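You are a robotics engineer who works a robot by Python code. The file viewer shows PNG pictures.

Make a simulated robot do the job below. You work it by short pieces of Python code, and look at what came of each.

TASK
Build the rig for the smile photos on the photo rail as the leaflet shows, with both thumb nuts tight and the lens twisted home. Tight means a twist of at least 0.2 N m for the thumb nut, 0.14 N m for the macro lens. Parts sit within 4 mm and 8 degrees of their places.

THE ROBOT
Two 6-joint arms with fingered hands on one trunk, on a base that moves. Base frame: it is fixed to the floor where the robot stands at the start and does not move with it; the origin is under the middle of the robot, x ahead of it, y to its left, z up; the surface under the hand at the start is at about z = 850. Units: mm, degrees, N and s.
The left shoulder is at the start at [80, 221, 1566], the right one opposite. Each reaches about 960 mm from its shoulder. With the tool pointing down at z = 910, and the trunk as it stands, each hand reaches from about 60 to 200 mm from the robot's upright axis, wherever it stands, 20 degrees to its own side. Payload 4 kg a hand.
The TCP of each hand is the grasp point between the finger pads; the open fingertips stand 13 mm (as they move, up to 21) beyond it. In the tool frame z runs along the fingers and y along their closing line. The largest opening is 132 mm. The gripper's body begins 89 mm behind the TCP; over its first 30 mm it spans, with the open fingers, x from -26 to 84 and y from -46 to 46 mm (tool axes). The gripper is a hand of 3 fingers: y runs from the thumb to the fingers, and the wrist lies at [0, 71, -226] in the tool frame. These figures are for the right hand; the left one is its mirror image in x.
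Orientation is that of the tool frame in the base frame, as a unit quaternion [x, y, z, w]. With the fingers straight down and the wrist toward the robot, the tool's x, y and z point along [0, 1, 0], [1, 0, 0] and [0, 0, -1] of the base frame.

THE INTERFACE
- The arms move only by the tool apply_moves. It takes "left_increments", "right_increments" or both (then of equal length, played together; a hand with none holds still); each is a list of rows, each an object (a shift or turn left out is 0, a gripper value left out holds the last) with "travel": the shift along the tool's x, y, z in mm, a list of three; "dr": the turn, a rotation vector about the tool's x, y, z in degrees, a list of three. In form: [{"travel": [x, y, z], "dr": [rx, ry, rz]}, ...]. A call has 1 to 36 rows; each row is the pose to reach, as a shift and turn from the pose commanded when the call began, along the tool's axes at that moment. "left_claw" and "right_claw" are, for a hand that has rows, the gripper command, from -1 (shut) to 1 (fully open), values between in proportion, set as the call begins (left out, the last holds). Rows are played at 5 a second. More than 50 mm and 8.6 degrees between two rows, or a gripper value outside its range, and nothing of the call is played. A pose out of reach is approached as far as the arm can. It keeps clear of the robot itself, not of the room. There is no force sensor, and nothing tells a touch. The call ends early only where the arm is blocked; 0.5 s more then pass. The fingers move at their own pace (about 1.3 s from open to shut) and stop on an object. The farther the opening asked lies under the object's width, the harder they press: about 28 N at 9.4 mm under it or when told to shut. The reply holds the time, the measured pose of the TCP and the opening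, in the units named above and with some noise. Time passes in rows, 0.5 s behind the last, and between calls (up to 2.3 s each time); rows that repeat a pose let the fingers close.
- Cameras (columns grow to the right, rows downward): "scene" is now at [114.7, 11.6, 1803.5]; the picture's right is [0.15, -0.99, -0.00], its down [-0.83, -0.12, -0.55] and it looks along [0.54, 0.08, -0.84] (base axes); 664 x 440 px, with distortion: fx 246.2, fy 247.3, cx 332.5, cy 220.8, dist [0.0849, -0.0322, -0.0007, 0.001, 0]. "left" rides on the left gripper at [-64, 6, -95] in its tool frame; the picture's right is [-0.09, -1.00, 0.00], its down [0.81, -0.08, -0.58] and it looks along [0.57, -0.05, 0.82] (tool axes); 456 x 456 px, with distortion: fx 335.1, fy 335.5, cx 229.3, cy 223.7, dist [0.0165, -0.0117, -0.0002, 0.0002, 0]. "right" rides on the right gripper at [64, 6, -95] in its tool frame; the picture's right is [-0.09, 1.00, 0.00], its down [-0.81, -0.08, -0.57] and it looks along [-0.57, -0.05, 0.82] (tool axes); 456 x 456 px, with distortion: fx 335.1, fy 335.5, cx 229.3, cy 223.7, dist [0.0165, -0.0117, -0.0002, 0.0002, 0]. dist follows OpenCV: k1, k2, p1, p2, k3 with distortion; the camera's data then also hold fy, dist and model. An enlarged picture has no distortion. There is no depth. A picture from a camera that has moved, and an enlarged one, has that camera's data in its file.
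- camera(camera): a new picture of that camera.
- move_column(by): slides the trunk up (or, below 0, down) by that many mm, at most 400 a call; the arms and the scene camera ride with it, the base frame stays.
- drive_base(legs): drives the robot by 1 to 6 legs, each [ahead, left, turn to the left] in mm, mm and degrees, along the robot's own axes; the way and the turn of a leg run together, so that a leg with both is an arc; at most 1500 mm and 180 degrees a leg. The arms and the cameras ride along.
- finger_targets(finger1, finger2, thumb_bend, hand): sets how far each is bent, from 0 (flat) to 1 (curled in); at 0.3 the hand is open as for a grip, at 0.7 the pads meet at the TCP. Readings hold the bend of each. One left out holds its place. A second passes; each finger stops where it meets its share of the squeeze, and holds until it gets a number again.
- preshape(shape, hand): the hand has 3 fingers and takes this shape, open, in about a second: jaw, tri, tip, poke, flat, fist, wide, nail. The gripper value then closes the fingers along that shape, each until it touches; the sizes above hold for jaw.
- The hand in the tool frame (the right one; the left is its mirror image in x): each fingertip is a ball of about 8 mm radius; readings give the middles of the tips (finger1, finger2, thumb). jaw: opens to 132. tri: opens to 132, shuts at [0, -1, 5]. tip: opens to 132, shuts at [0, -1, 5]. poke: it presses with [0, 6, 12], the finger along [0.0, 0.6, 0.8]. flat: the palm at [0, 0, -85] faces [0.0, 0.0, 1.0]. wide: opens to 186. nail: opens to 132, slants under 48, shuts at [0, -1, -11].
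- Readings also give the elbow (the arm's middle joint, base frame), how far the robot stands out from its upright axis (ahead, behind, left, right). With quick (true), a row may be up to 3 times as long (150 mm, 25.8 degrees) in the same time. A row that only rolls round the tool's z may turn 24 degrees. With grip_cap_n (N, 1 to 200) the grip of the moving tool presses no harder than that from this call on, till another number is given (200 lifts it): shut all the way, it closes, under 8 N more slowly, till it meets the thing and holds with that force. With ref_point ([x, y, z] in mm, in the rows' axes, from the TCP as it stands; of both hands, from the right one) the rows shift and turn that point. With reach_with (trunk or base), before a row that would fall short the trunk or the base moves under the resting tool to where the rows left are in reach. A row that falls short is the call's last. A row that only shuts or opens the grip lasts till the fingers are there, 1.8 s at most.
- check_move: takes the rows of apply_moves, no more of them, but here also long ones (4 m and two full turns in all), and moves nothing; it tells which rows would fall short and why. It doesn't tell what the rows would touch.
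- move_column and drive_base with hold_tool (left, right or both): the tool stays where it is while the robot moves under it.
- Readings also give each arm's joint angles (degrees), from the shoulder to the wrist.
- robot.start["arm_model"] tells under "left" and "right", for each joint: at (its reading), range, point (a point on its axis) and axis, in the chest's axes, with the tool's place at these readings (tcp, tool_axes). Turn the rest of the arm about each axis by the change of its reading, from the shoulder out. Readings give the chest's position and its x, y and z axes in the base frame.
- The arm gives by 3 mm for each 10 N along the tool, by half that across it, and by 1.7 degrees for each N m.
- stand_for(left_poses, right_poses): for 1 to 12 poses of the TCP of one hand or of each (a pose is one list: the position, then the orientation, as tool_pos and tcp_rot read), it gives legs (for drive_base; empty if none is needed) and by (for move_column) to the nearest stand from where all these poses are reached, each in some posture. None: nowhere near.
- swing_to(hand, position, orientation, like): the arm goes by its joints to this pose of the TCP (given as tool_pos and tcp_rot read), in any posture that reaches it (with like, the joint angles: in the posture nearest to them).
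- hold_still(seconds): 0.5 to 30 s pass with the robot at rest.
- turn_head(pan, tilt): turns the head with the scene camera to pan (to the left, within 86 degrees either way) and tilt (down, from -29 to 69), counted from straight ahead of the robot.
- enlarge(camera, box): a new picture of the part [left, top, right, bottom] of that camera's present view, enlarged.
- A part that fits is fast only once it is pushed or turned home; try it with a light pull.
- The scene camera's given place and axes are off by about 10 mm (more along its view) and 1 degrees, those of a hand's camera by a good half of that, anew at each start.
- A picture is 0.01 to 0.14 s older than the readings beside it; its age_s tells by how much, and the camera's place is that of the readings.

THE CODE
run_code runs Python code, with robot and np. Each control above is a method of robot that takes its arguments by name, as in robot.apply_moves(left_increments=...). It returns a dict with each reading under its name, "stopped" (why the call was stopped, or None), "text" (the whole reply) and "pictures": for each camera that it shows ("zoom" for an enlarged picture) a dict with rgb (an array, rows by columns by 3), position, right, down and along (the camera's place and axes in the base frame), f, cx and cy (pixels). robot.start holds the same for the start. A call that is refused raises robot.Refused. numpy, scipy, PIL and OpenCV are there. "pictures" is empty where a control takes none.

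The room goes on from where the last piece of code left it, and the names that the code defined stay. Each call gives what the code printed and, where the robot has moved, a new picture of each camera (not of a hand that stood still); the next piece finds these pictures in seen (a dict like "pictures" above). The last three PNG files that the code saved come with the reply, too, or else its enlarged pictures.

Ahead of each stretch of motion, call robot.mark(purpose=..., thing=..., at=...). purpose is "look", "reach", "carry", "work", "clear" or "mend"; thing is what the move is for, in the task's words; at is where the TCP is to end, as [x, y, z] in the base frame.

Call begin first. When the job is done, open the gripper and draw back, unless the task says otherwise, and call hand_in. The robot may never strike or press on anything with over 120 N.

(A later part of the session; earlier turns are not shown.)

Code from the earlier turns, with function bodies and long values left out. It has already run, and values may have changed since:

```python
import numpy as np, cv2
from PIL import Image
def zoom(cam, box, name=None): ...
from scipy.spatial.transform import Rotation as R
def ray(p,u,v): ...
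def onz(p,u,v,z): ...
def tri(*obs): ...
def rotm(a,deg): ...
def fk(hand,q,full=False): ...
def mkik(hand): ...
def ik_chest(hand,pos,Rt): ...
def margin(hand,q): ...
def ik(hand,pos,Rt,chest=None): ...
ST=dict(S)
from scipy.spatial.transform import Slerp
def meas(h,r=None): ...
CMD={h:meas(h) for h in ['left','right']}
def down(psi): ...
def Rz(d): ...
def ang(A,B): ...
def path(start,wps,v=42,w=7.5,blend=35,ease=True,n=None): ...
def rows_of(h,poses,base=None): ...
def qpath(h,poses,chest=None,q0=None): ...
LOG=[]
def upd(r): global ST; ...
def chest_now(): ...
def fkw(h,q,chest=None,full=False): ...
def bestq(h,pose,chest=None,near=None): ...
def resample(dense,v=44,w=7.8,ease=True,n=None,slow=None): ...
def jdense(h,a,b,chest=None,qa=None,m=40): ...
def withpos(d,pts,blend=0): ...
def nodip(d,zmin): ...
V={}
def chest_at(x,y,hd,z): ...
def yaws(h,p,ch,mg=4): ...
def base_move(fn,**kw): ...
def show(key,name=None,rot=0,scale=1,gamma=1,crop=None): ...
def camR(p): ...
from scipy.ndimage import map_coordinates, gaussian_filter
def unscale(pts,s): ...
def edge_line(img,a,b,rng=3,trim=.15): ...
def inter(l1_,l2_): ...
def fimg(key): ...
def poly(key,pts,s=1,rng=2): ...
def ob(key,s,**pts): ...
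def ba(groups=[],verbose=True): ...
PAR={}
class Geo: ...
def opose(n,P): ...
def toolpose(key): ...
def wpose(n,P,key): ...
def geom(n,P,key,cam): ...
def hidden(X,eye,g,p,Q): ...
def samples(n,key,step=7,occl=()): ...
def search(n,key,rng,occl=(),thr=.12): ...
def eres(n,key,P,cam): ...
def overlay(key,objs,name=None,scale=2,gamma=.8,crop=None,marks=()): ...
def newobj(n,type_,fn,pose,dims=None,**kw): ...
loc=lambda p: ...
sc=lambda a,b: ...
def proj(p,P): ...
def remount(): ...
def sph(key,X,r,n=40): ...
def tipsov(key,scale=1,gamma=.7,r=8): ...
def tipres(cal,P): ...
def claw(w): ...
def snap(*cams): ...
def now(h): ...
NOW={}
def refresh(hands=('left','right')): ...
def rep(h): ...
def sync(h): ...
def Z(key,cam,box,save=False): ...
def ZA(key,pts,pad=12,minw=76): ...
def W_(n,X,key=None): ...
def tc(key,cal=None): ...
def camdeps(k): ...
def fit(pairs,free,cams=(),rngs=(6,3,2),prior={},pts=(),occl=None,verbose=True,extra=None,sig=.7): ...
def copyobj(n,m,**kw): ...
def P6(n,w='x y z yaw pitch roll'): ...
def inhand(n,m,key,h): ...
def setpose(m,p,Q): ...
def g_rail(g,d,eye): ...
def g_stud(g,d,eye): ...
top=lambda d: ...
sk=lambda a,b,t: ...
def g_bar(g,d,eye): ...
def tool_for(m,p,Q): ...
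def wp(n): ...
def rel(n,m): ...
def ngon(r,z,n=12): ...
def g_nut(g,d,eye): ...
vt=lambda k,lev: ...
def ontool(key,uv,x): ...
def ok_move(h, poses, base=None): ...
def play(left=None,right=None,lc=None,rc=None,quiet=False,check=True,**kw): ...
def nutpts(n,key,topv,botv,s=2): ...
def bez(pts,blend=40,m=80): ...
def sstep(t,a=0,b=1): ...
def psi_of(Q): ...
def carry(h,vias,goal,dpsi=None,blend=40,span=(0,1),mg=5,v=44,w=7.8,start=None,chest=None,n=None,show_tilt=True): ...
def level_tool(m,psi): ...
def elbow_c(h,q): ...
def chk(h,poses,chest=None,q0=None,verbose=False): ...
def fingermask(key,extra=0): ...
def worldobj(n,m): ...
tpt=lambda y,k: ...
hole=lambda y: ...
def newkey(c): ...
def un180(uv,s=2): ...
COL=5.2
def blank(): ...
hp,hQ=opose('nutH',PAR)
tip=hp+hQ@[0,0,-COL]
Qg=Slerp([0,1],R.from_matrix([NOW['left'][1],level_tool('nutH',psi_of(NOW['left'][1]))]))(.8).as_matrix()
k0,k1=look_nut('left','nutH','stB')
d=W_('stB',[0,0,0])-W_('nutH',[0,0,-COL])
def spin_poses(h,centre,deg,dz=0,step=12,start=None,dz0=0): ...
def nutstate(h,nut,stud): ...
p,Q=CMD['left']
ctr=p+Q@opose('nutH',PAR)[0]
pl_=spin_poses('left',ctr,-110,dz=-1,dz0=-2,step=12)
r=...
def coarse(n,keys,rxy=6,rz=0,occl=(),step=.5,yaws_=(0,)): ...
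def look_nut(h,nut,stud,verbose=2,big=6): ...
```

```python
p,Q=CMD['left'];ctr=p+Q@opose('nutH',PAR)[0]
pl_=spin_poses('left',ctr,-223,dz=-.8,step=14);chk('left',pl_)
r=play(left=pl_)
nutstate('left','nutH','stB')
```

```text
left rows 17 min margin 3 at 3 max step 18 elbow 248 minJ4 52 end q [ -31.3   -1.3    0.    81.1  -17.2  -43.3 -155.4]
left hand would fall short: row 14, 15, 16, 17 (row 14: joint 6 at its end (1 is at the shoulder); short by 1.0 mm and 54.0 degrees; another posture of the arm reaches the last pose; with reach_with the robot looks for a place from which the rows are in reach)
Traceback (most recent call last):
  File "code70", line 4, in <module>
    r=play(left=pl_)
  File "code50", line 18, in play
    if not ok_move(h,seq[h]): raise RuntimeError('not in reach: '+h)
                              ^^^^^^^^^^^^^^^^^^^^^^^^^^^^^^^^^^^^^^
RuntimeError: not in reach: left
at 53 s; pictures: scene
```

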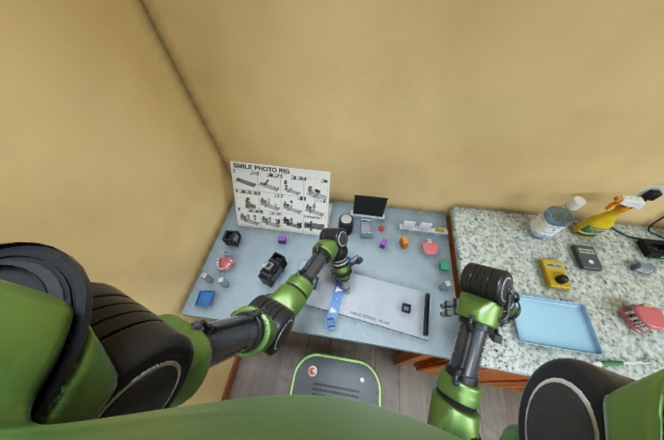

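```python
def rows_of(h,poses,base=None):
    p0,R0=base or CMD[h];out=[];prev=np.zeros(3)
    for p,Q in poses:
        v=np.degrees(R.from_matrix(R0.T@Q).as_rotvec());a=np.linalg.norm(v)
        if a>1e-6:
            v2=v*(a-360)/a
            if np.linalg.norm(v2-prev)<np.linalg.norm(v-prev): v=v2
        prev=v;out.append(dict(travel=[float(x) for x in R0.T@(p-p0)],dr=[float(x) for x in v]))
    return out
r=play(left=pl_)
nutstate('left','nutH','stB')
```

```text
left pos [766.3  68.7 887.1] err [-0.9  2.   1.8] rot err [-0.43, -0.37, 0.15] w 18.2 t 56.5
nut in hand [-1.28, 2.38, 5.72, -174.22, -1.55, 179.66] bar [725.88, 83.29, 865.37, -108.78]
collar over bar 3.39 xy [0.9 1.3] psi 154.9 tips [[-11.6, 14.1, 4.1], [12.7, 12.9, 2.8], [0.4, -14.9, 3.0]]
at 57 s; pictures: scene, left, a.png
```

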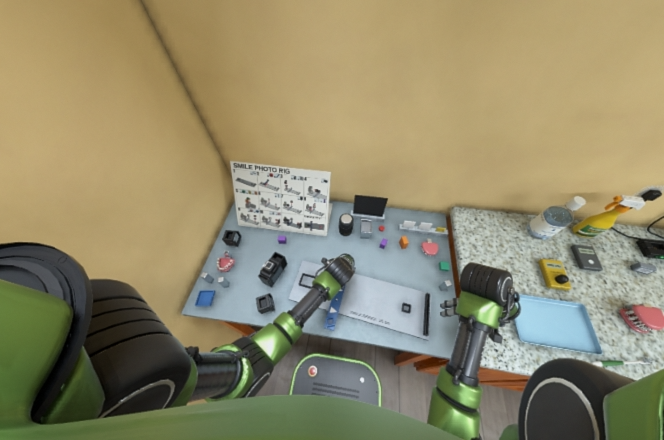

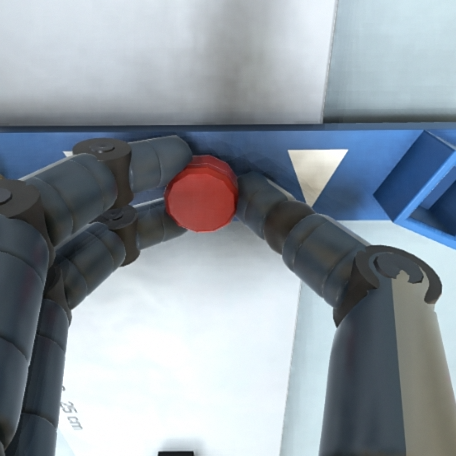

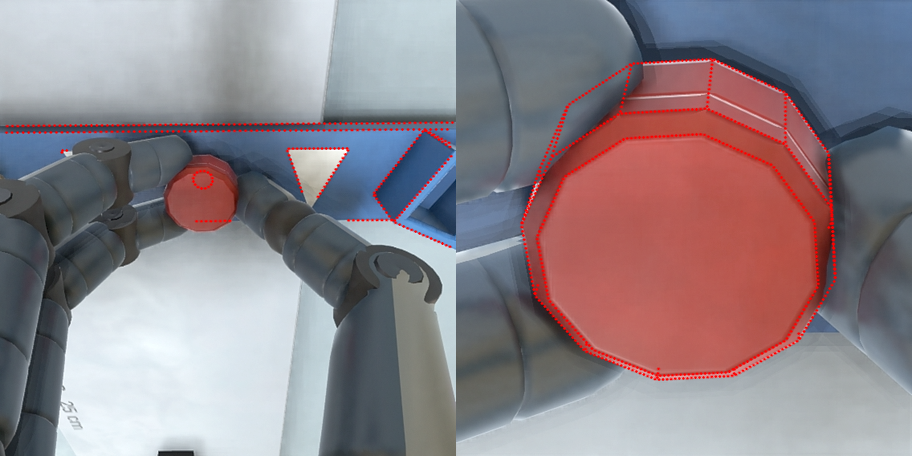

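```python
AX={}
AX['left']=ctr[:2]+[-.5,.3]
NOFF={'left':np.array([-1.1,2.2,0]),'right':np.array([0,2.2,0])}
def at_axis(h,psi,z):
    Q=down(psi);return np.r_[AX[h],z]-Q@NOFF[h],Q
def sweep(h,psi0,psi1,z0,z1,step,zq=None):
    n=max(1,int(np.ceil(abs(psi1-psi0)/step+.8)));w_=np.ones(n)
    if n>2:w_[0]=.6;w_[-1]=.6
    u=np.cumsum(w_)/w_.sum()
    return [at_axis(h,psi0+(psi1-psi0)*x,z0+(z1-z0)*(x if zq is None else min(1,(i+1)/zq))) for i,x in enumerate(u)]
def split180(h,seq,**kw):
    try: return play(**{h:seq},**kw)
    except robot.Refused as e:
        print('refused:',str(e)[:150]);return play(**{h:seq},quick=True,**kw)
def regrip_stroke(h,psi_now,psi_top,psi_end,zgrip,push=1.2,pitch=1.,step=14):
    c='lc' if h=='left' else 'rc';z0=CMD[h][0][2]
    back=[CMD[h]]+sweep(h,psi_now,psi_top,z0,zgrip,22,zq=2)
    split180(h,back,quiet=True,**{c:claw(40)})
    st=sweep(h,psi_top,psi_end,zgrip-push,zgrip-push-pitch*abs(psi_top-psi_end)/360,step)
    return split180(h,[CMD[h]]+st,**{c:-1})
zg=NOW['left'][0][2]+3
r=regrip_stroke('left',-205,125,-205,zg)
def renut(h,nut,stud,dz=None):
    """find the nut anew in the hand after a regrip"""
    k=newkey(h);ZA(k,[W_(nut,[0,0,6])],pad=55);best=None;x0=[PAR[q] for q in P6(nut)]
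    for yw in(-12,-6,0,6,12):
        PAR.update(zip(P6(nut),x0));PAR[nut+'.yaw']+=yw;PAR[nut+'.pitch']=0;PAR[nut+'.roll']=180
        b=coarse(nut,[k],2.5,4,step=.25)
        if best is None or b[0]>best[0]: best=(b[0],[PAR[q] for q in P6(nut)])
    PAR.update(zip(P6(nut),best[1]))
renut('left','nutH','stB');nutstate('left','nutH','stB')
```

```text
refused: row 2 steps farther than a row can; nothing moved
left pos [765.5  66.1 887. ] err [-1.3 -1.3 -1. ] rot err [-0.06, 0.44, 0.0] w 18.6 t 68.2
nut in hand [-3.02, 1.52, 5.98, -160.98, 0.25, 179.67] bar [726.51, 81.65, 865.55, -108.79]
collar over bar 2.76 xy [0.9 1.3] psi 155.0 tips [[-12.4, 15.7, 4.1], [11.9, 11.1, 3.9], [0.4, -16.0, 2.6]]
at 68 s; pictures: scene, a.png
```

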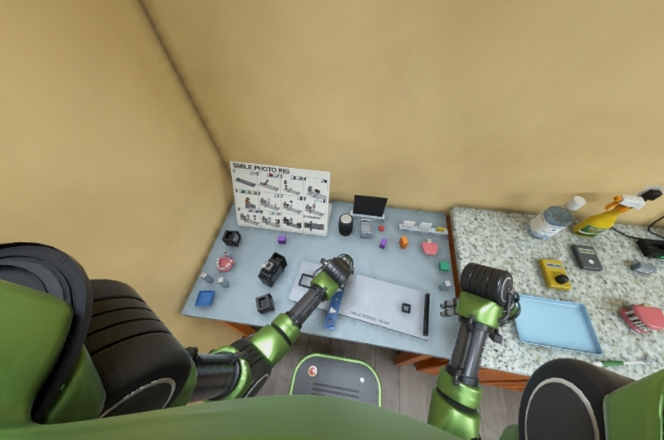

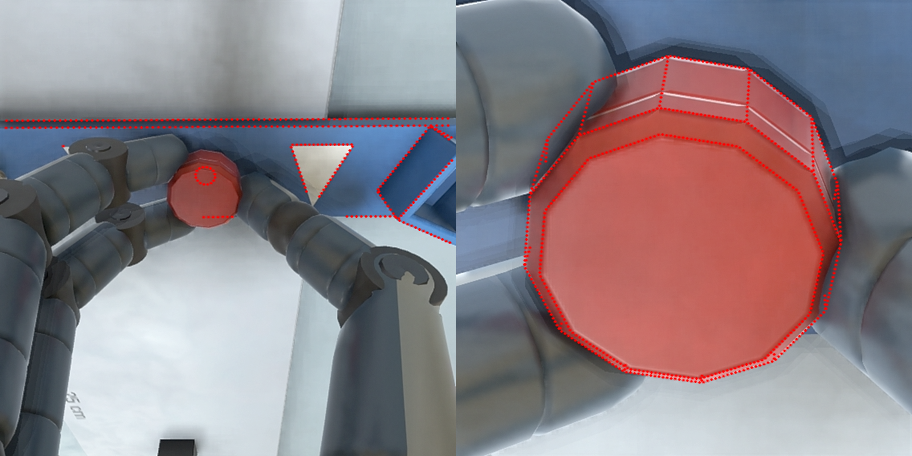

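```python
zg=NOW['left'][0][2]+3.5
r=regrip_stroke('left',-205,125,-205,zg,push=.5)
renut('left','nutH','stB');nutstate('left','nutH','stB')
```

```text
left pos [764.4  67.3 887. ] err [-2.3 -0.1 -2.1] rot err [0.4, 0.18, 0.11] w 16.3 t 79.8
nut in hand [-1.53, 1.4, 7.56, -167.51, -0.26, 179.73] bar [724.95, 81.65, 865.06, -108.89]
collar over bar 1.73 xy [0.9 1.3] psi 155.1 tips [[-12.5, 13.9, 5.2], [11.5, 13.5, 3.5], [-0.7, -16.2, 2.6]]
at 80 s; pictures: scene, a.png
```

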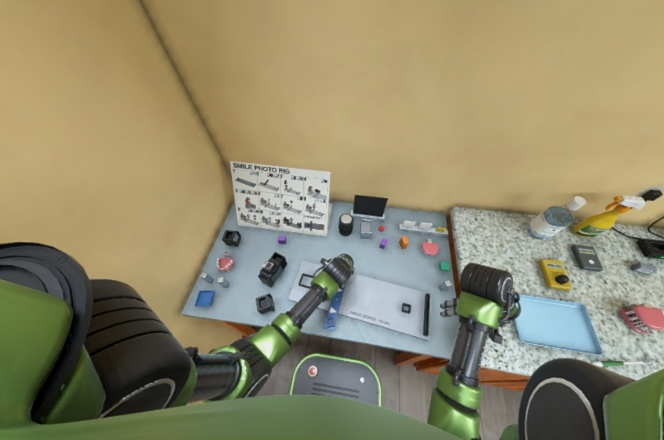

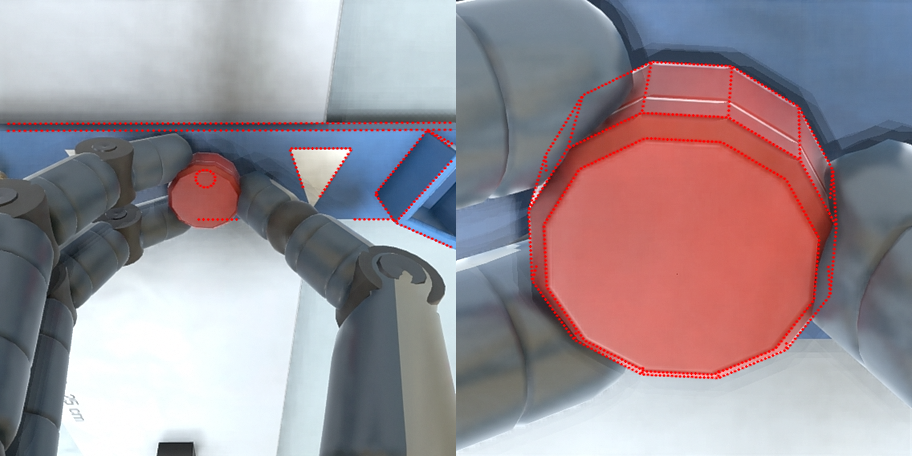

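```python
zg=NOW['left'][0][2]+1.8
r=regrip_stroke('left',-205,125,-205,zg,push=.5)
renut('left','nutH','stB');nutstate('left','nutH','stB')
```

```text
left pos [765.5  66.1 887.2] err [-1.3 -1.3 -0.3] rot err [0.12, 0.28, -0.02] w 17.6 t 91.5
nut in hand [-3.72, 2.24, 8.15, -165.55, -0.07, 179.5] bar [725.98, 82.53, 865.68, -108.37]
collar over bar 0.65 xy [1.1 1.1] psi 155.0 tips [[-12.1, 15.8, 5.3], [11.7, 11.0, 4.6], [-0.6, -15.7, 3.3]]
at 92 s; pictures: scene, a.png
```

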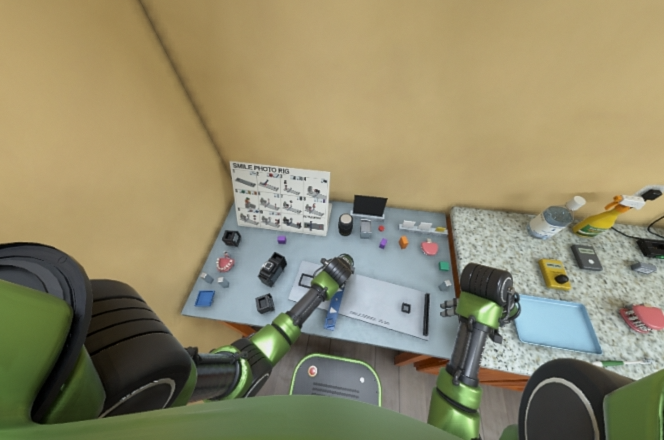

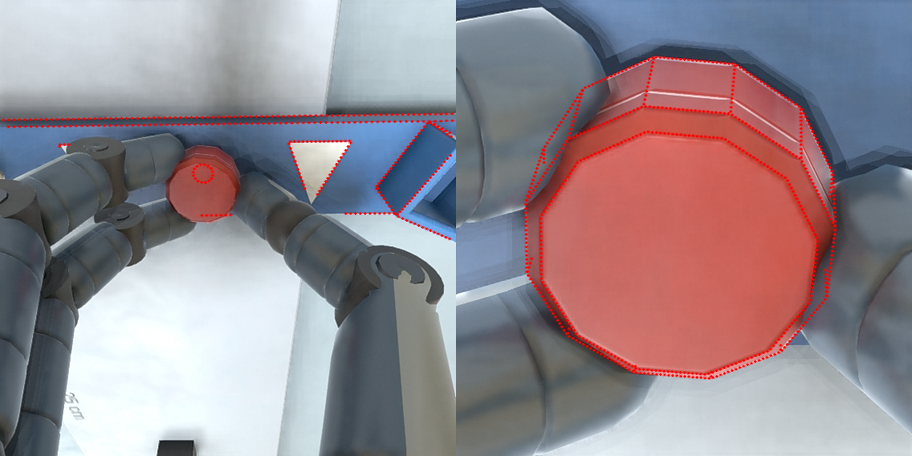

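```python
zg=NOW['left'][0][2]+0.8
r=regrip_stroke('left',-205,125,-25,zg,push=.5)
renut('left','nutH','stB');nutstate('left','nutH','stB')
```

```text
left pos [762.6  70.1 886.5] err [-1.1 -1.2 -0.5] rot err [-0.42, -0.02, 0.12] w 19.0 t 100.3
nut in hand [-2.41, 1.78, 7.93, -166.43, -0.09, 179.43] bar [727.88, 86.83, 867.47, -107.86]
collar over bar -1.53 xy [-2.8 -6.8] psi -24.9 tips [[-12.1, 15.0, 3.9], [11.2, 13.6, 3.7], [0.0, -16.2, 2.5]]
at 100 s; pictures: scene, left, a.png
```

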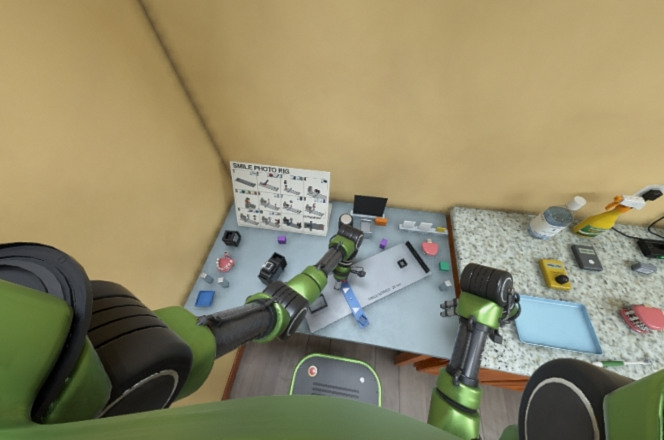

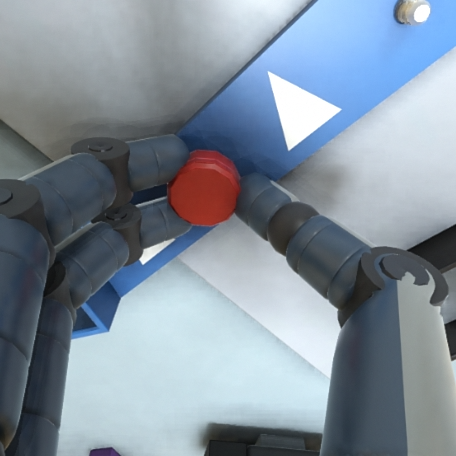

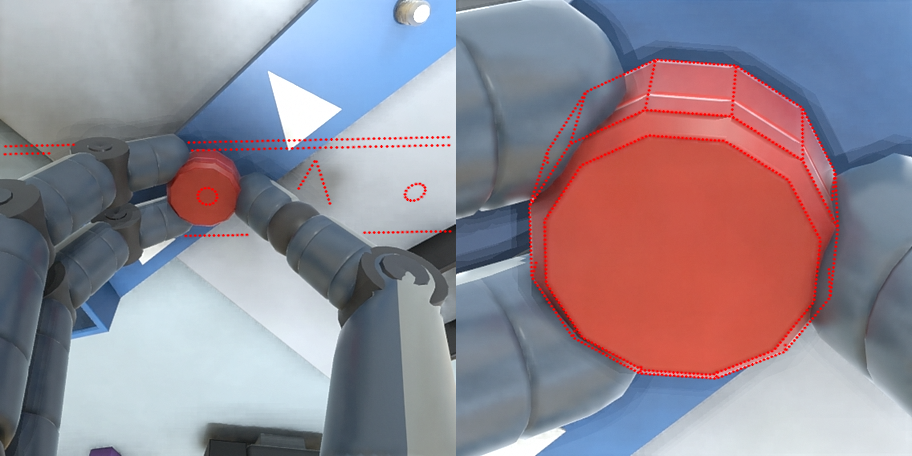

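```python
Z('s20','scene',[280,190,470,345]);show('s20','a.png',0,1.6)
Z('s20b','scene',[335,195,455,275]);show('s20b','b.png',0,1.6)
for L in LOG[-3:]: print(L['time_s'],L['left_tool_pos'],L['left_tcp_rot'],L['left_gripper_width'],L['left_fingertips'],L['stopped'])
print(LOG[-2]['text'])
```

```text
91.5 [765.1, 66.5, 886.7] [-0.538, 0.843, 0.003, -0.001] 17.6 [[-12.1, 15.8, 5.3], [11.7, 11.0, 4.6], [-0.6, -15.7, 3.3]] None
96.3 [764.4, 68.8, 888.7] [-0.3, 0.954, -0.002, -0.002] 42.0 [[-11.9, 27.8, 5.4], [12.5, 27.7, 4.5], [0.4, -30.2, 3.9]] None
100.3 [762.2, 70.7, 885.8] [0.842, 0.54, -0.001, 0.004] 19.0 [[-12.1, 15.0, 3.9], [11.2, 13.6, 3.7], [0.0, -16.2, 2.5]] None
time_s: 96.3
left_tool_pos: [764.4, 68.8, 888.7]
left_tcp_rot: [-0.3, 0.954, -0.002, -0.002]
left_gripper_width: 42.0
left_shape: tri
left_bend: [0.58, 0.58, 0.57]
left_fingertips: [[-11.9, 27.8, 5.4], [12.5, 27.7, 4.5], [0.4, -30.2, 3.9]]
left_joint angles: [-24.7, -3.2, 0.0, 83.5, 18.8, -43.4, 150.9]
left_elbow: [453.8, 320.5, 1208.0]
right_tool_pos: [568.0, -277.4, 1096.4]
right_tcp_rot: [0.136, 0.991, 0.0, 0.0]
right_gripper_width: 131.8
right_shape: jaw
right_bend: [0.3, 0.3, 0.3]
right_fingertips: [[11.5, 73.7, 5.1], [-11.8, 73.6, 4.2], [-0.5, -74.6, 3.6]]
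right_joint angles: [13.8, -17.4, 0.0, 131.9, -40.8, -103.1, -112.6]
right_elbow: [286.4, -73.8, 1218.5]
left joints allow a turn about the tool's z of: [340.0, -10.0]
trunk travel left (down, up): [-838.0, 2.0]
robot x, y, heading: [319.1, 129.9, -10.6]
stands out: [512.0, 290.0, 315.0, 439.0]
chest position: [320.9, 125.7, 1585.0]
chest axes: [[0.9829, -0.184, -0.0011], [0.184, 0.9829, 0.0005], [0.001, -0.0007, 1.0]]
head pan, tilt: [8.6, 56.5]
at 100 s; pictures: a.png, b.png
```

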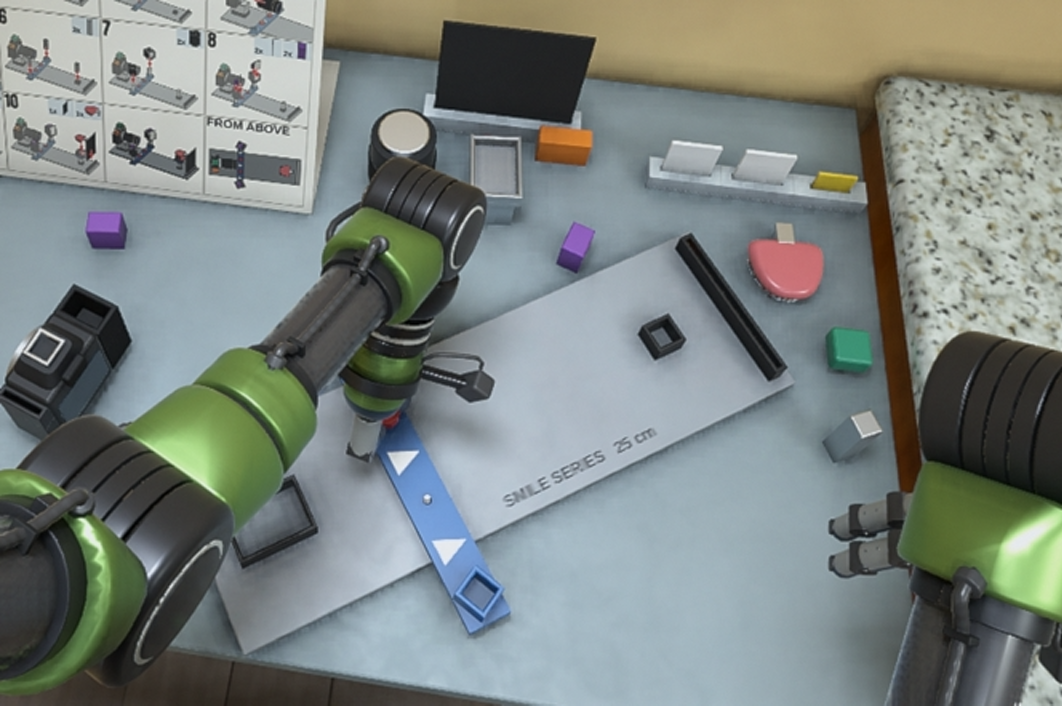

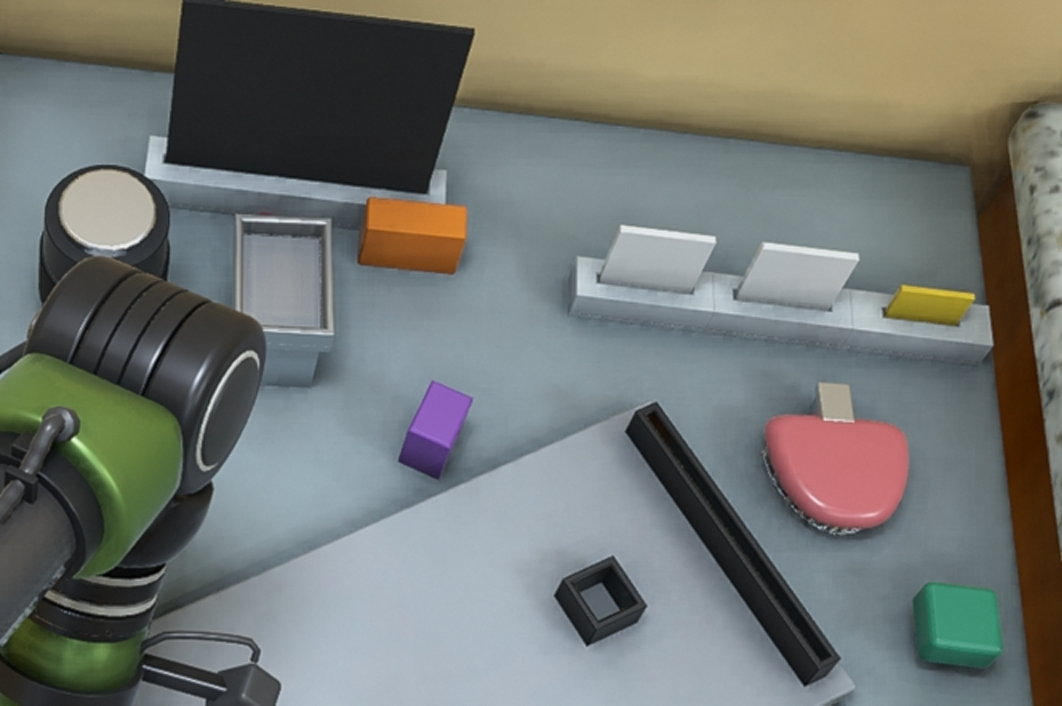

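```python
copyobj('rail','rail0')
Z('s21','scene',[290,225,450,345])
c=tc('s21');show('s21','a.png',0,1.6)
k0='l21';Z(k0,'left',[0,0,456,456]);fingermask(k0)
def rot_about(n,ctr,deg):
    p,Q=opose(n,PAR);ctr=np.r_[ctr[:2],0];setpose(n,ctr+Rz(deg)@(p-ctr),Rz(deg)@Q)
rot_about('rail',W_('stF',[0,0,0]),40)
b=coarse('rail',['s21'],6,0,yaws_=np.arange(-4,4.1,.5));print(b)
fit([('rail','s21'),('bar','s21')],P6('rail','x y yaw'),rngs=(4,2,1.5))
overlay('s21',['rail','bar'],'a.png',1.6)
worldobj('bar','barL');coarse('barL',[k0],5,3,occl=['barL','nutH'],yaws_=(-1,0,1));fit([('barL',k0)],P6('barL','x y z yaw'),rngs=(3,2,1.5),occl=['barL','nutH'])
print(W_('nutH',[0,0,-COL])-W_('stB',[0,0,7.5]),NOW['left'][0]);overlay(k0,['barL'],'b.png',1)
```

```text
(np.float64(0.9744720541695561), array([-0.5, -2. ,  0. ]), np.float64(0.0))
rail.x=725.97(0.07)  rail.y=53.84(0.07)  rail.yaw=-67.68(0.02)
rail/s21 n230 m0.21 | bar/s21 n151 m0.43
barL.x=726.43(0.05)  barL.y=52.22(0.04)  barL.z=865.39(0.13)  barL.yaw=-67.06(0.04)
barL/l21 n160 m0.07
[-0.5 -0.2  0.5] [762.6  70.1 886.5]
at 100 s; pictures: a.png, b.png
```

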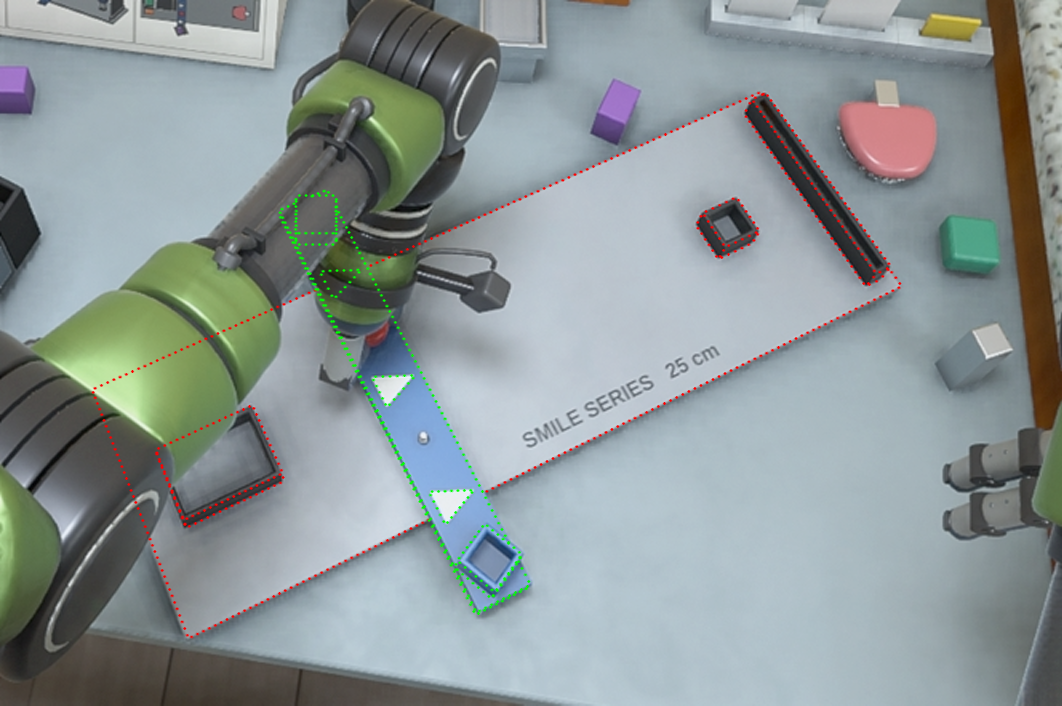

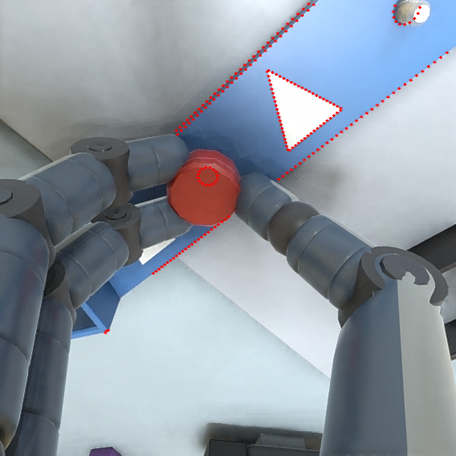

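```python
def rail_state(yr=3,objs=('rail','bar'),save=None):
    k=newkey('scene');Z(k,'scene',[280,225,450,345])
    ctr=W_('stF',[0,0,0]);best=None;x0=[PAR[q] for q in P6('rail')]
    for d in np.arange(-yr,min(yr,4)+.01,.5):
        PAR.update(zip(P6('rail'),x0));rot_about('rail',ctr,d);b=coarse('rail',[k],4,0,step=1)
        if best is None or b[0]>best[0]: best=(b[0],[PAR[q] for q in P6('rail')])
    PAR.update(zip(P6('rail'),best[1]))
    fit([('rail',k)],P6('rail','x y yaw'),rngs=(3,2,1.5),verbose=False)
    print('rail',np.round([PAR[q] for q in P6('rail','x y yaw')],2).tolist(),'score %.2f'%best[0])
    if save: overlay(k,list(objs),save,1.2)
    return k
def nutstate(h,nut,stud):
    k0,k1=newkey(h),newkey(h)
    Z(k0,h,[0,0,456,456]);ZA(k1,[W_(nut,[0,0,6])],pad=55);fingermask(k0)
    fit([(nut,k1)],P6(nut),rngs=(8,4,2),verbose=False)
    worldobj('bar','barL');PAR['barL.z']=864.5
    coarse('barL',[k0],5,3,occl=['barL',nut],yaws_=(-.7,0,.7))
    fit([('barL',k0)],P6('barL','x y z yaw'),rngs=(3,2,1.5),occl=['barL',nut],verbose=False)
    d=W_(nut,[0,0,-COL])-W_(stud,[0,0,0])
    print('nut in hand',np.round([PAR[k] for k in P6(nut)],2).tolist(),'bar',np.round([PAR[k] for k in P6('barL','x y z yaw')],2).tolist())
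    print('collar over bar %.2f'%(d[2]-7.5),'xy',d[:2],'psi %.1f'%psi_of(NOW[h][1]),'tips',ST[h+'_fingertips'])
    Image.fromarray(np.hstack([overlay(k0,['barL'],None,1),overlay(k1,[nut],None,1)])).save('a.png')
robot.mark(purpose='mend',thing='photo rail',at=[765,69,886])
z0=CMD['left'][0][2]
r=play(left=sweep('left',-25,-70,z0,z0,8))
rail_state(46,save='b.png');nutstate('left','nutH','stB')
```

```text
left pos [765.3  70.6 887.3] err [-0.2 -1.2  0.3] rot err [-0.55, 0.22, 0.29] w 18.3 t 102.0
rail [725.82, 54.0, -67.69] score 0.90
nut in hand [-2.25, 1.82, 8.09, -167.83, -0.66, 176.75] bar [727.29, 52.29, 865.19, -67.09]
collar over bar 1.35 xy [-0.7  0.9] psi -69.7 tips [[-12.5, 15.7, 5.1], [12.1, 12.5, 5.2], [0.0, -16.2, 2.5]]
at 102 s; pictures: scene, left, b.png, a.png
```

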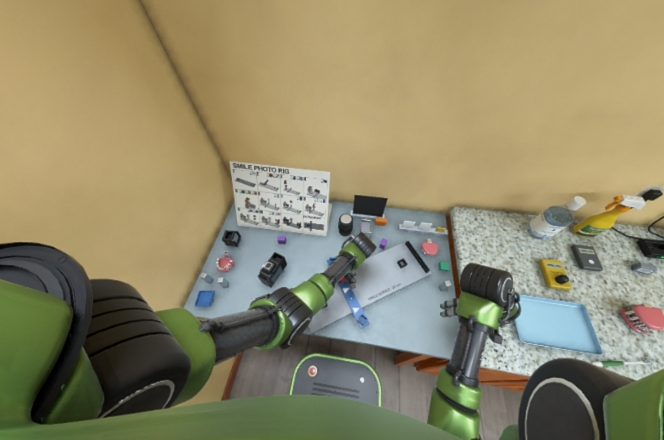

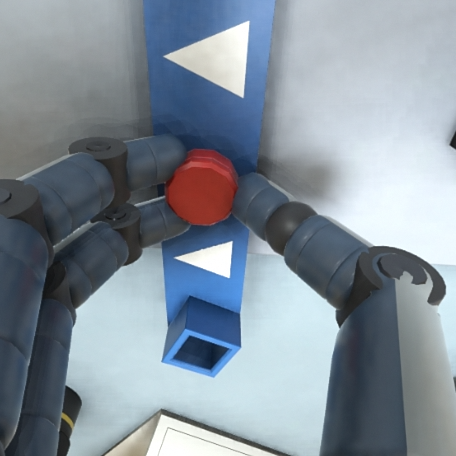

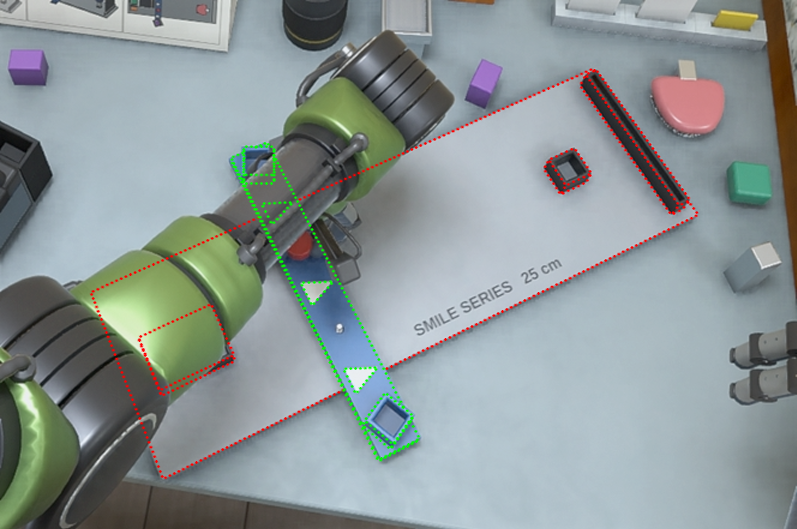

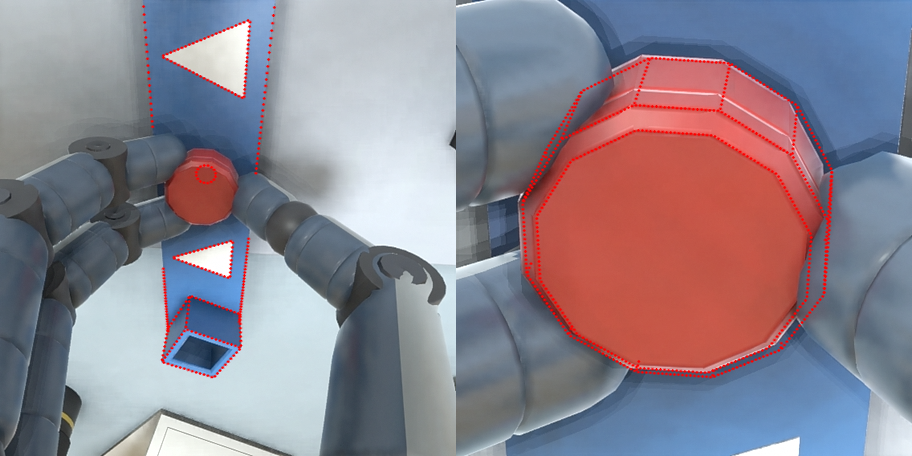

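```python
robot.mark(purpose='work',thing='thumb nut',at=[765,69,886])
r=play(left=sweep('left',-70,-135,z0,z0-.2,8))
rail_state(46,save='b.png');renut('left','nutH','stB');nutstate('left','nutH','stB')
```

```text
left pos [767.6  66.2 886.7] err [ 0.  -3.9 -0.2] rot err [-0.3, 0.59, 0.41] w 17.5 t 104.3
rail [725.68, 53.95, -67.64] score 0.88
nut in hand [-4.56, 2.34, 8.57, -156.93, 0.11, 179.19] bar [725.56, 52.25, 864.44, -67.02]
collar over bar 1.02 xy [-0.2  0.3] psi -134.6 tips [[-12.0, 18.5, 4.4], [12.3, 9.2, 3.8], [-0.9, -15.0, 1.0]]
at 104 s; pictures: scene, left, b.png, a.png
```

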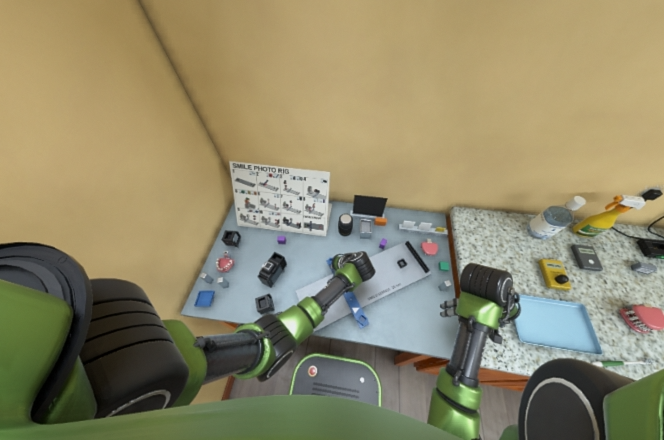

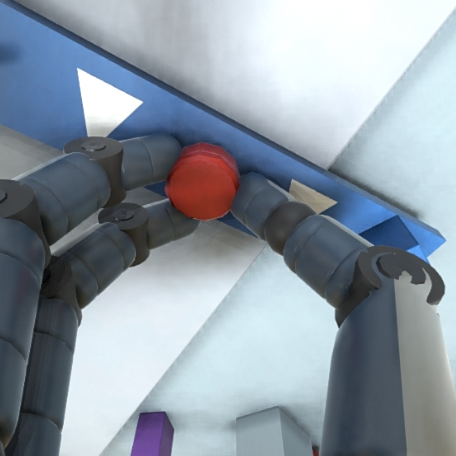

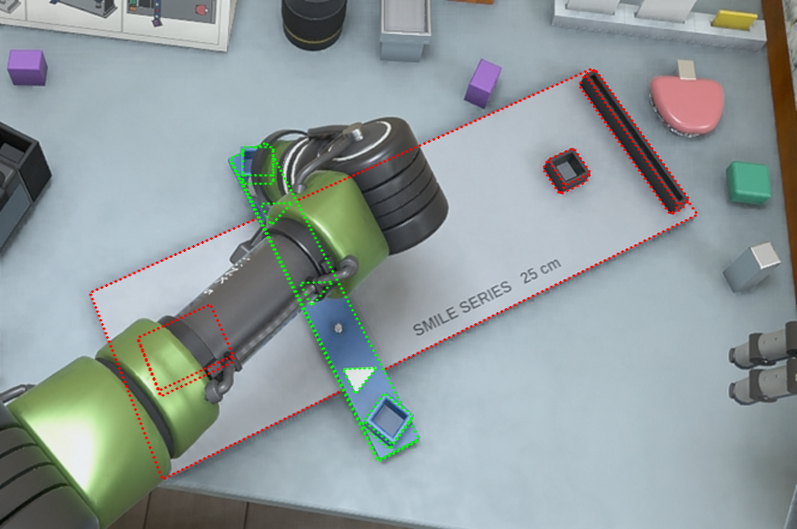

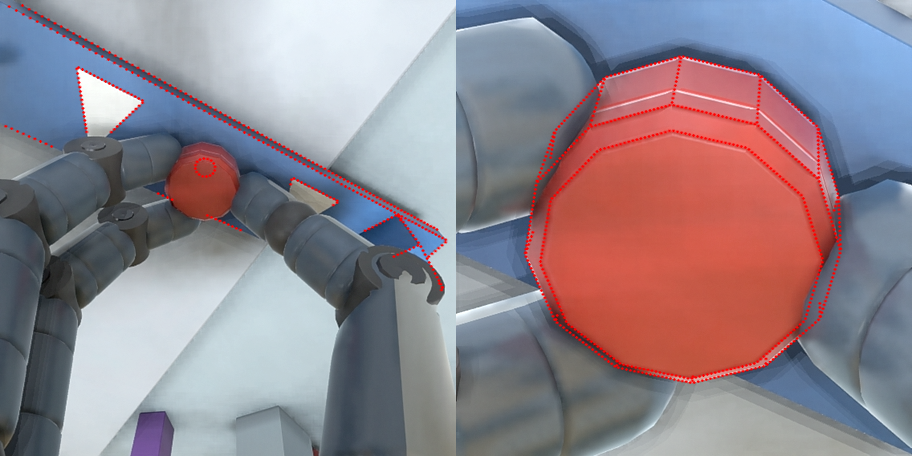

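```python
print(AX['left'],W_('nutH',[0,0,0]))
AX['left']=np.array([763.2,67.7])
r=play(left=sweep('left',-135,-205,z0-.2,z0-.3,8))
rail_state(46,save='b.png');renut('left','nutH','stB');nutstate('left','nutH','stB')
```

```text
[765.2  69.4] [762.6  67.7 878.2]
left pos [762.3  61.6 886.7] err [-2.4 -4.1 -0. ] rot err [-0.03, 0.5, 0.4] w 16.0 t 106.7
rail [725.8, 54.07, -67.68] score 0.96
nut in hand [-6.59, 1.33, 8.76, -159.19, 0.13, 179.56] bar [726.01, 52.87, 864.22, -67.17]
collar over bar 1.00 xy [0.5 0.2] psi 155.4 tips [[-12.1, 17.3, 5.7], [11.8, -1.4, -1.5], [0.5, -15.5, 3.1]]
at 107 s; pictures: scene, left, b.png, a.png
```

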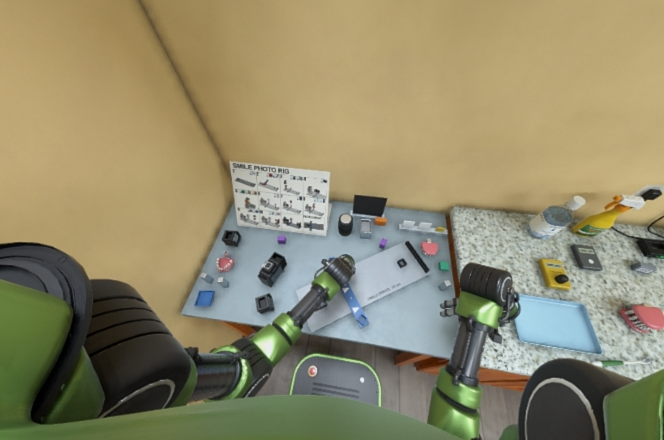

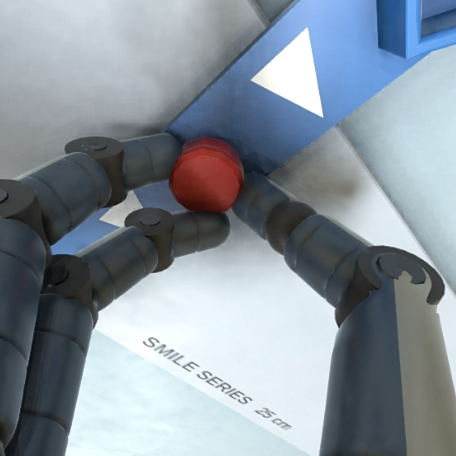

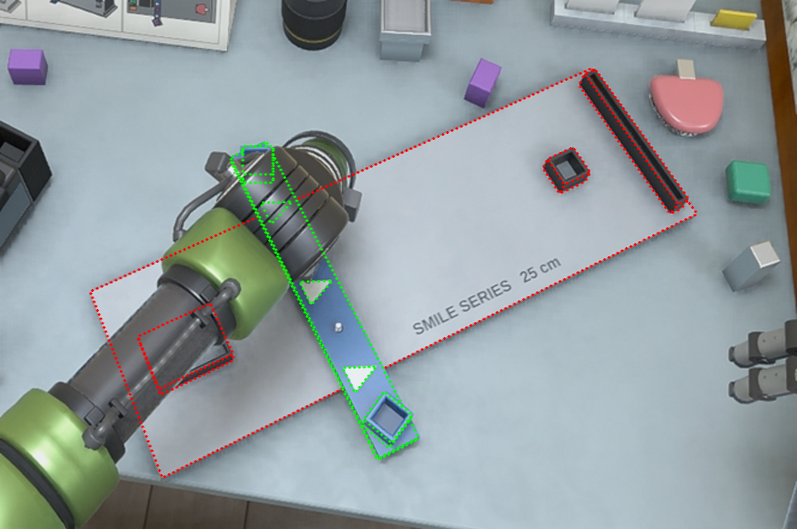

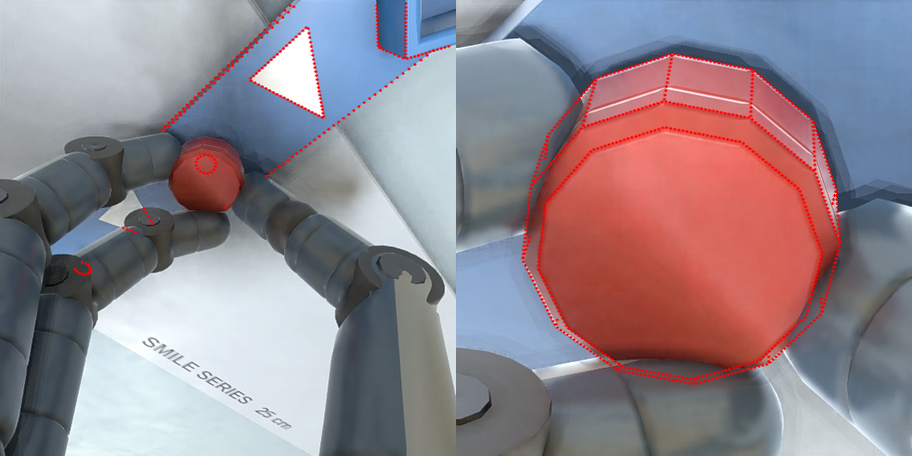

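```python
before=NOW['left']
r=play(left=[CMD['left']],lc=claw(42))
print('spring back',NOW['left'][0]-before[0],np.round(np.degrees(R.from_matrix(NOW['left'][1]@before[1].T).as_rotvec()),3).tolist(),r['left_fingertips'])
worldobj('nutH','nutF');p_,Q_=opose('nutH',PAR);setpose('nutF',before[0]+before[1]@p_,before[1]@Q_)
print(np.round([PAR[k] for k in P6('nutF')],2))
k1=newkey('left');ZA(k1,[W_('nutF',[0,0,6])],pad=55);coarse('nutF',[k1],3,2,step=.25,yaws_=(-6,-3,0,3,6));fit([('nutF',k1)],P6('nutF'),rngs=(4,2));overlay(k1,['nutF'],'a.png',1.5)
```

```text
left pos [762.1  67.4 886.7] err [-2.7  1.6 -0. ] rot err [0.05, 0.25, -0.18] w 46.6 t 108.4
spring back [-0.2  5.8  0. ] [0.082, -0.243, -0.579] [[-11.8, 29.6, 5.2], [11.7, 38.3, 6.3], [-0.2, -30.4, 3.5]]
[763.7  68.2 877.9  44.6   0.2  -0.1]
nutF.x=763.29(0.01)  nutF.y=67.38(0.02)  nutF.z=878.92(0.04)  nutF.yaw=45.00(0.10)  nutF.pitch=0.28(0.07)  nutF.roll=-0.18(0.08)
nutF/l_42 n333 m0.16
at 108 s; pictures: scene, left, a.png
```

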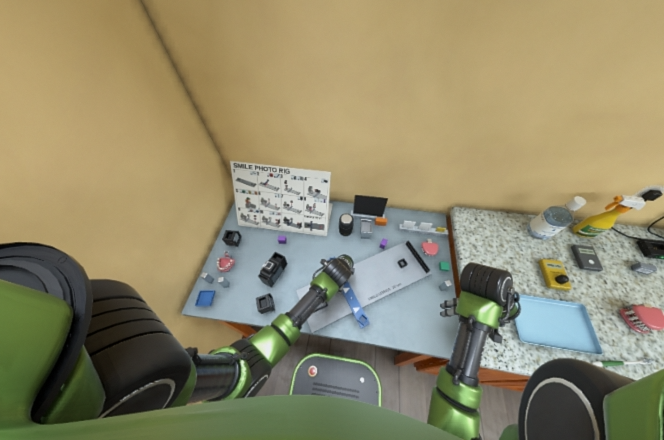

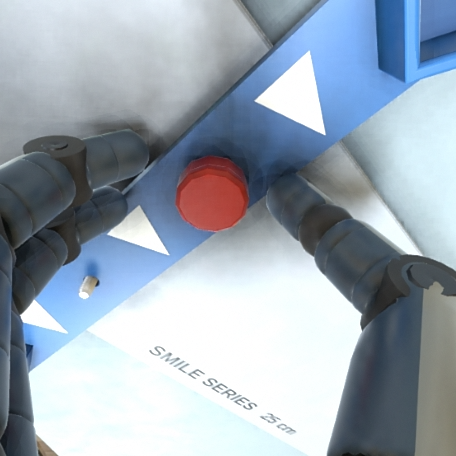

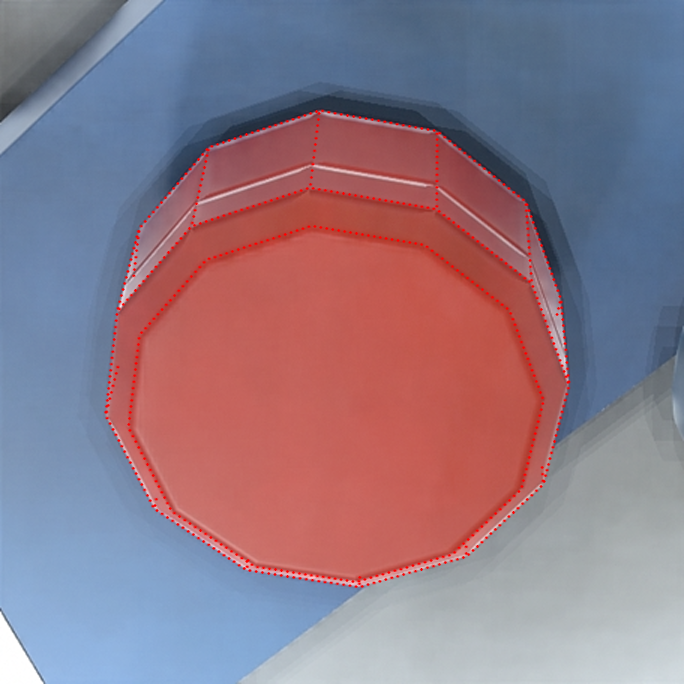

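```python
AX['left']=W_('nutF',[0,0,0])[:2];NOFF['left']=np.array([0.8,2.2,0])
zk=W_('nutF',[0,0,0])[2];zg=zk+10.0
z0=CMD['left'][0][2]
seq=[at_axis('left',-205,z0+5),at_axis('left',-203,z0+10)]+sweep('left',-203,-100,z0+11,z0+11,16)+[at_axis('left',-100,zg+3),at_axis('left',-100,zg)]
r=play(left=seq,lc=claw(40));print(r['left_fingertips'])
r=play(left=[CMD['left']],lc=claw(8));print(r['left_fingertips'])
def nutw(h,n,save=None):
    k1=newkey(h);ZA(k1,[W_(n,[0,0,6])],pad=55);PAR[n+'.pitch']=PAR[n+'.roll']=0
    coarse(n,[k1],3,2,step=.3,yaws_=np.arange(-15,15,3));fit([(n,k1)],P6(n,'x y z yaw'),rngs=(4,2),verbose=False)
    tp,T=NOW[h];c,C=CMD[h]
    print('nut',np.round([PAR[k] for k in P6(n,'x y z yaw')],2).tolist(),'in hand',T.T@(W_(n,[0,0,0])-tp),'err(tool)',T.T@(tp-c),'twist %.2f'%np.degrees(R.from_matrix(T@C.T).as_rotvec())[2],ST[h+'_fingertips'])
    if save: overlay(k1,[n],save,1)
nutw('left','nutF')
r=play(left=sweep('left',-100,-112,zg,zg,6),quiet=True);nutw('left','nutF')
r=play(left=sweep('left',-112,-124,zg,zg,6),quiet=True);nutw('left','nutF','a.png')
```

```text
left pos [761.7  70.3 888.6] err [-1.2  0.6 -0.3] rot err [-0.29, -0.09, 0.08] w 40.1 t 111.2
[[-11.9, 28.7, 4.6], [12.0, 28.4, 5.0], [-0.1, -28.6, 4.1]]
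left pos [761.8  70.  888.1] err [-1.1  0.3 -0.8] rot err [-0.37, -0.11, 0.03] w 21.6 t 112.6
[[-11.8, 13.8, 2.6], [11.8, 18.8, 5.1], [-0.1, -15.5, 2.2]]
nut [763.4, 66.91, 878.52, 45.07] in hand [2.1 2.7 9.6] err(tool) [-1.1 -0.1  0.8] twist 0.03 [[-11.8, 13.8, 2.6], [11.8, 18.8, 5.1], [-0.1, -15.5, 2.2]]
nut [762.55, 67.8, 878.4, 44.77] in hand [4.  3.1 9.1] err(tool) [-4.  -1.1  1.5] twist 0.39 [[-11.9, 9.9, 3.2], [11.8, 18.8, 5.1], [0.3, -15.2, 1.8]]
nut [762.42, 67.42, 878.66, 40.66] in hand [4.4 3.2 9. ] err(tool) [-4.3 -0.6  1.3] twist 0.93 [[-12.0, 9.8, 2.1], [11.8, 18.8, 5.1], [0.3, -15.2, 1.8]]
at 115 s; pictures: scene, left, a.png
```

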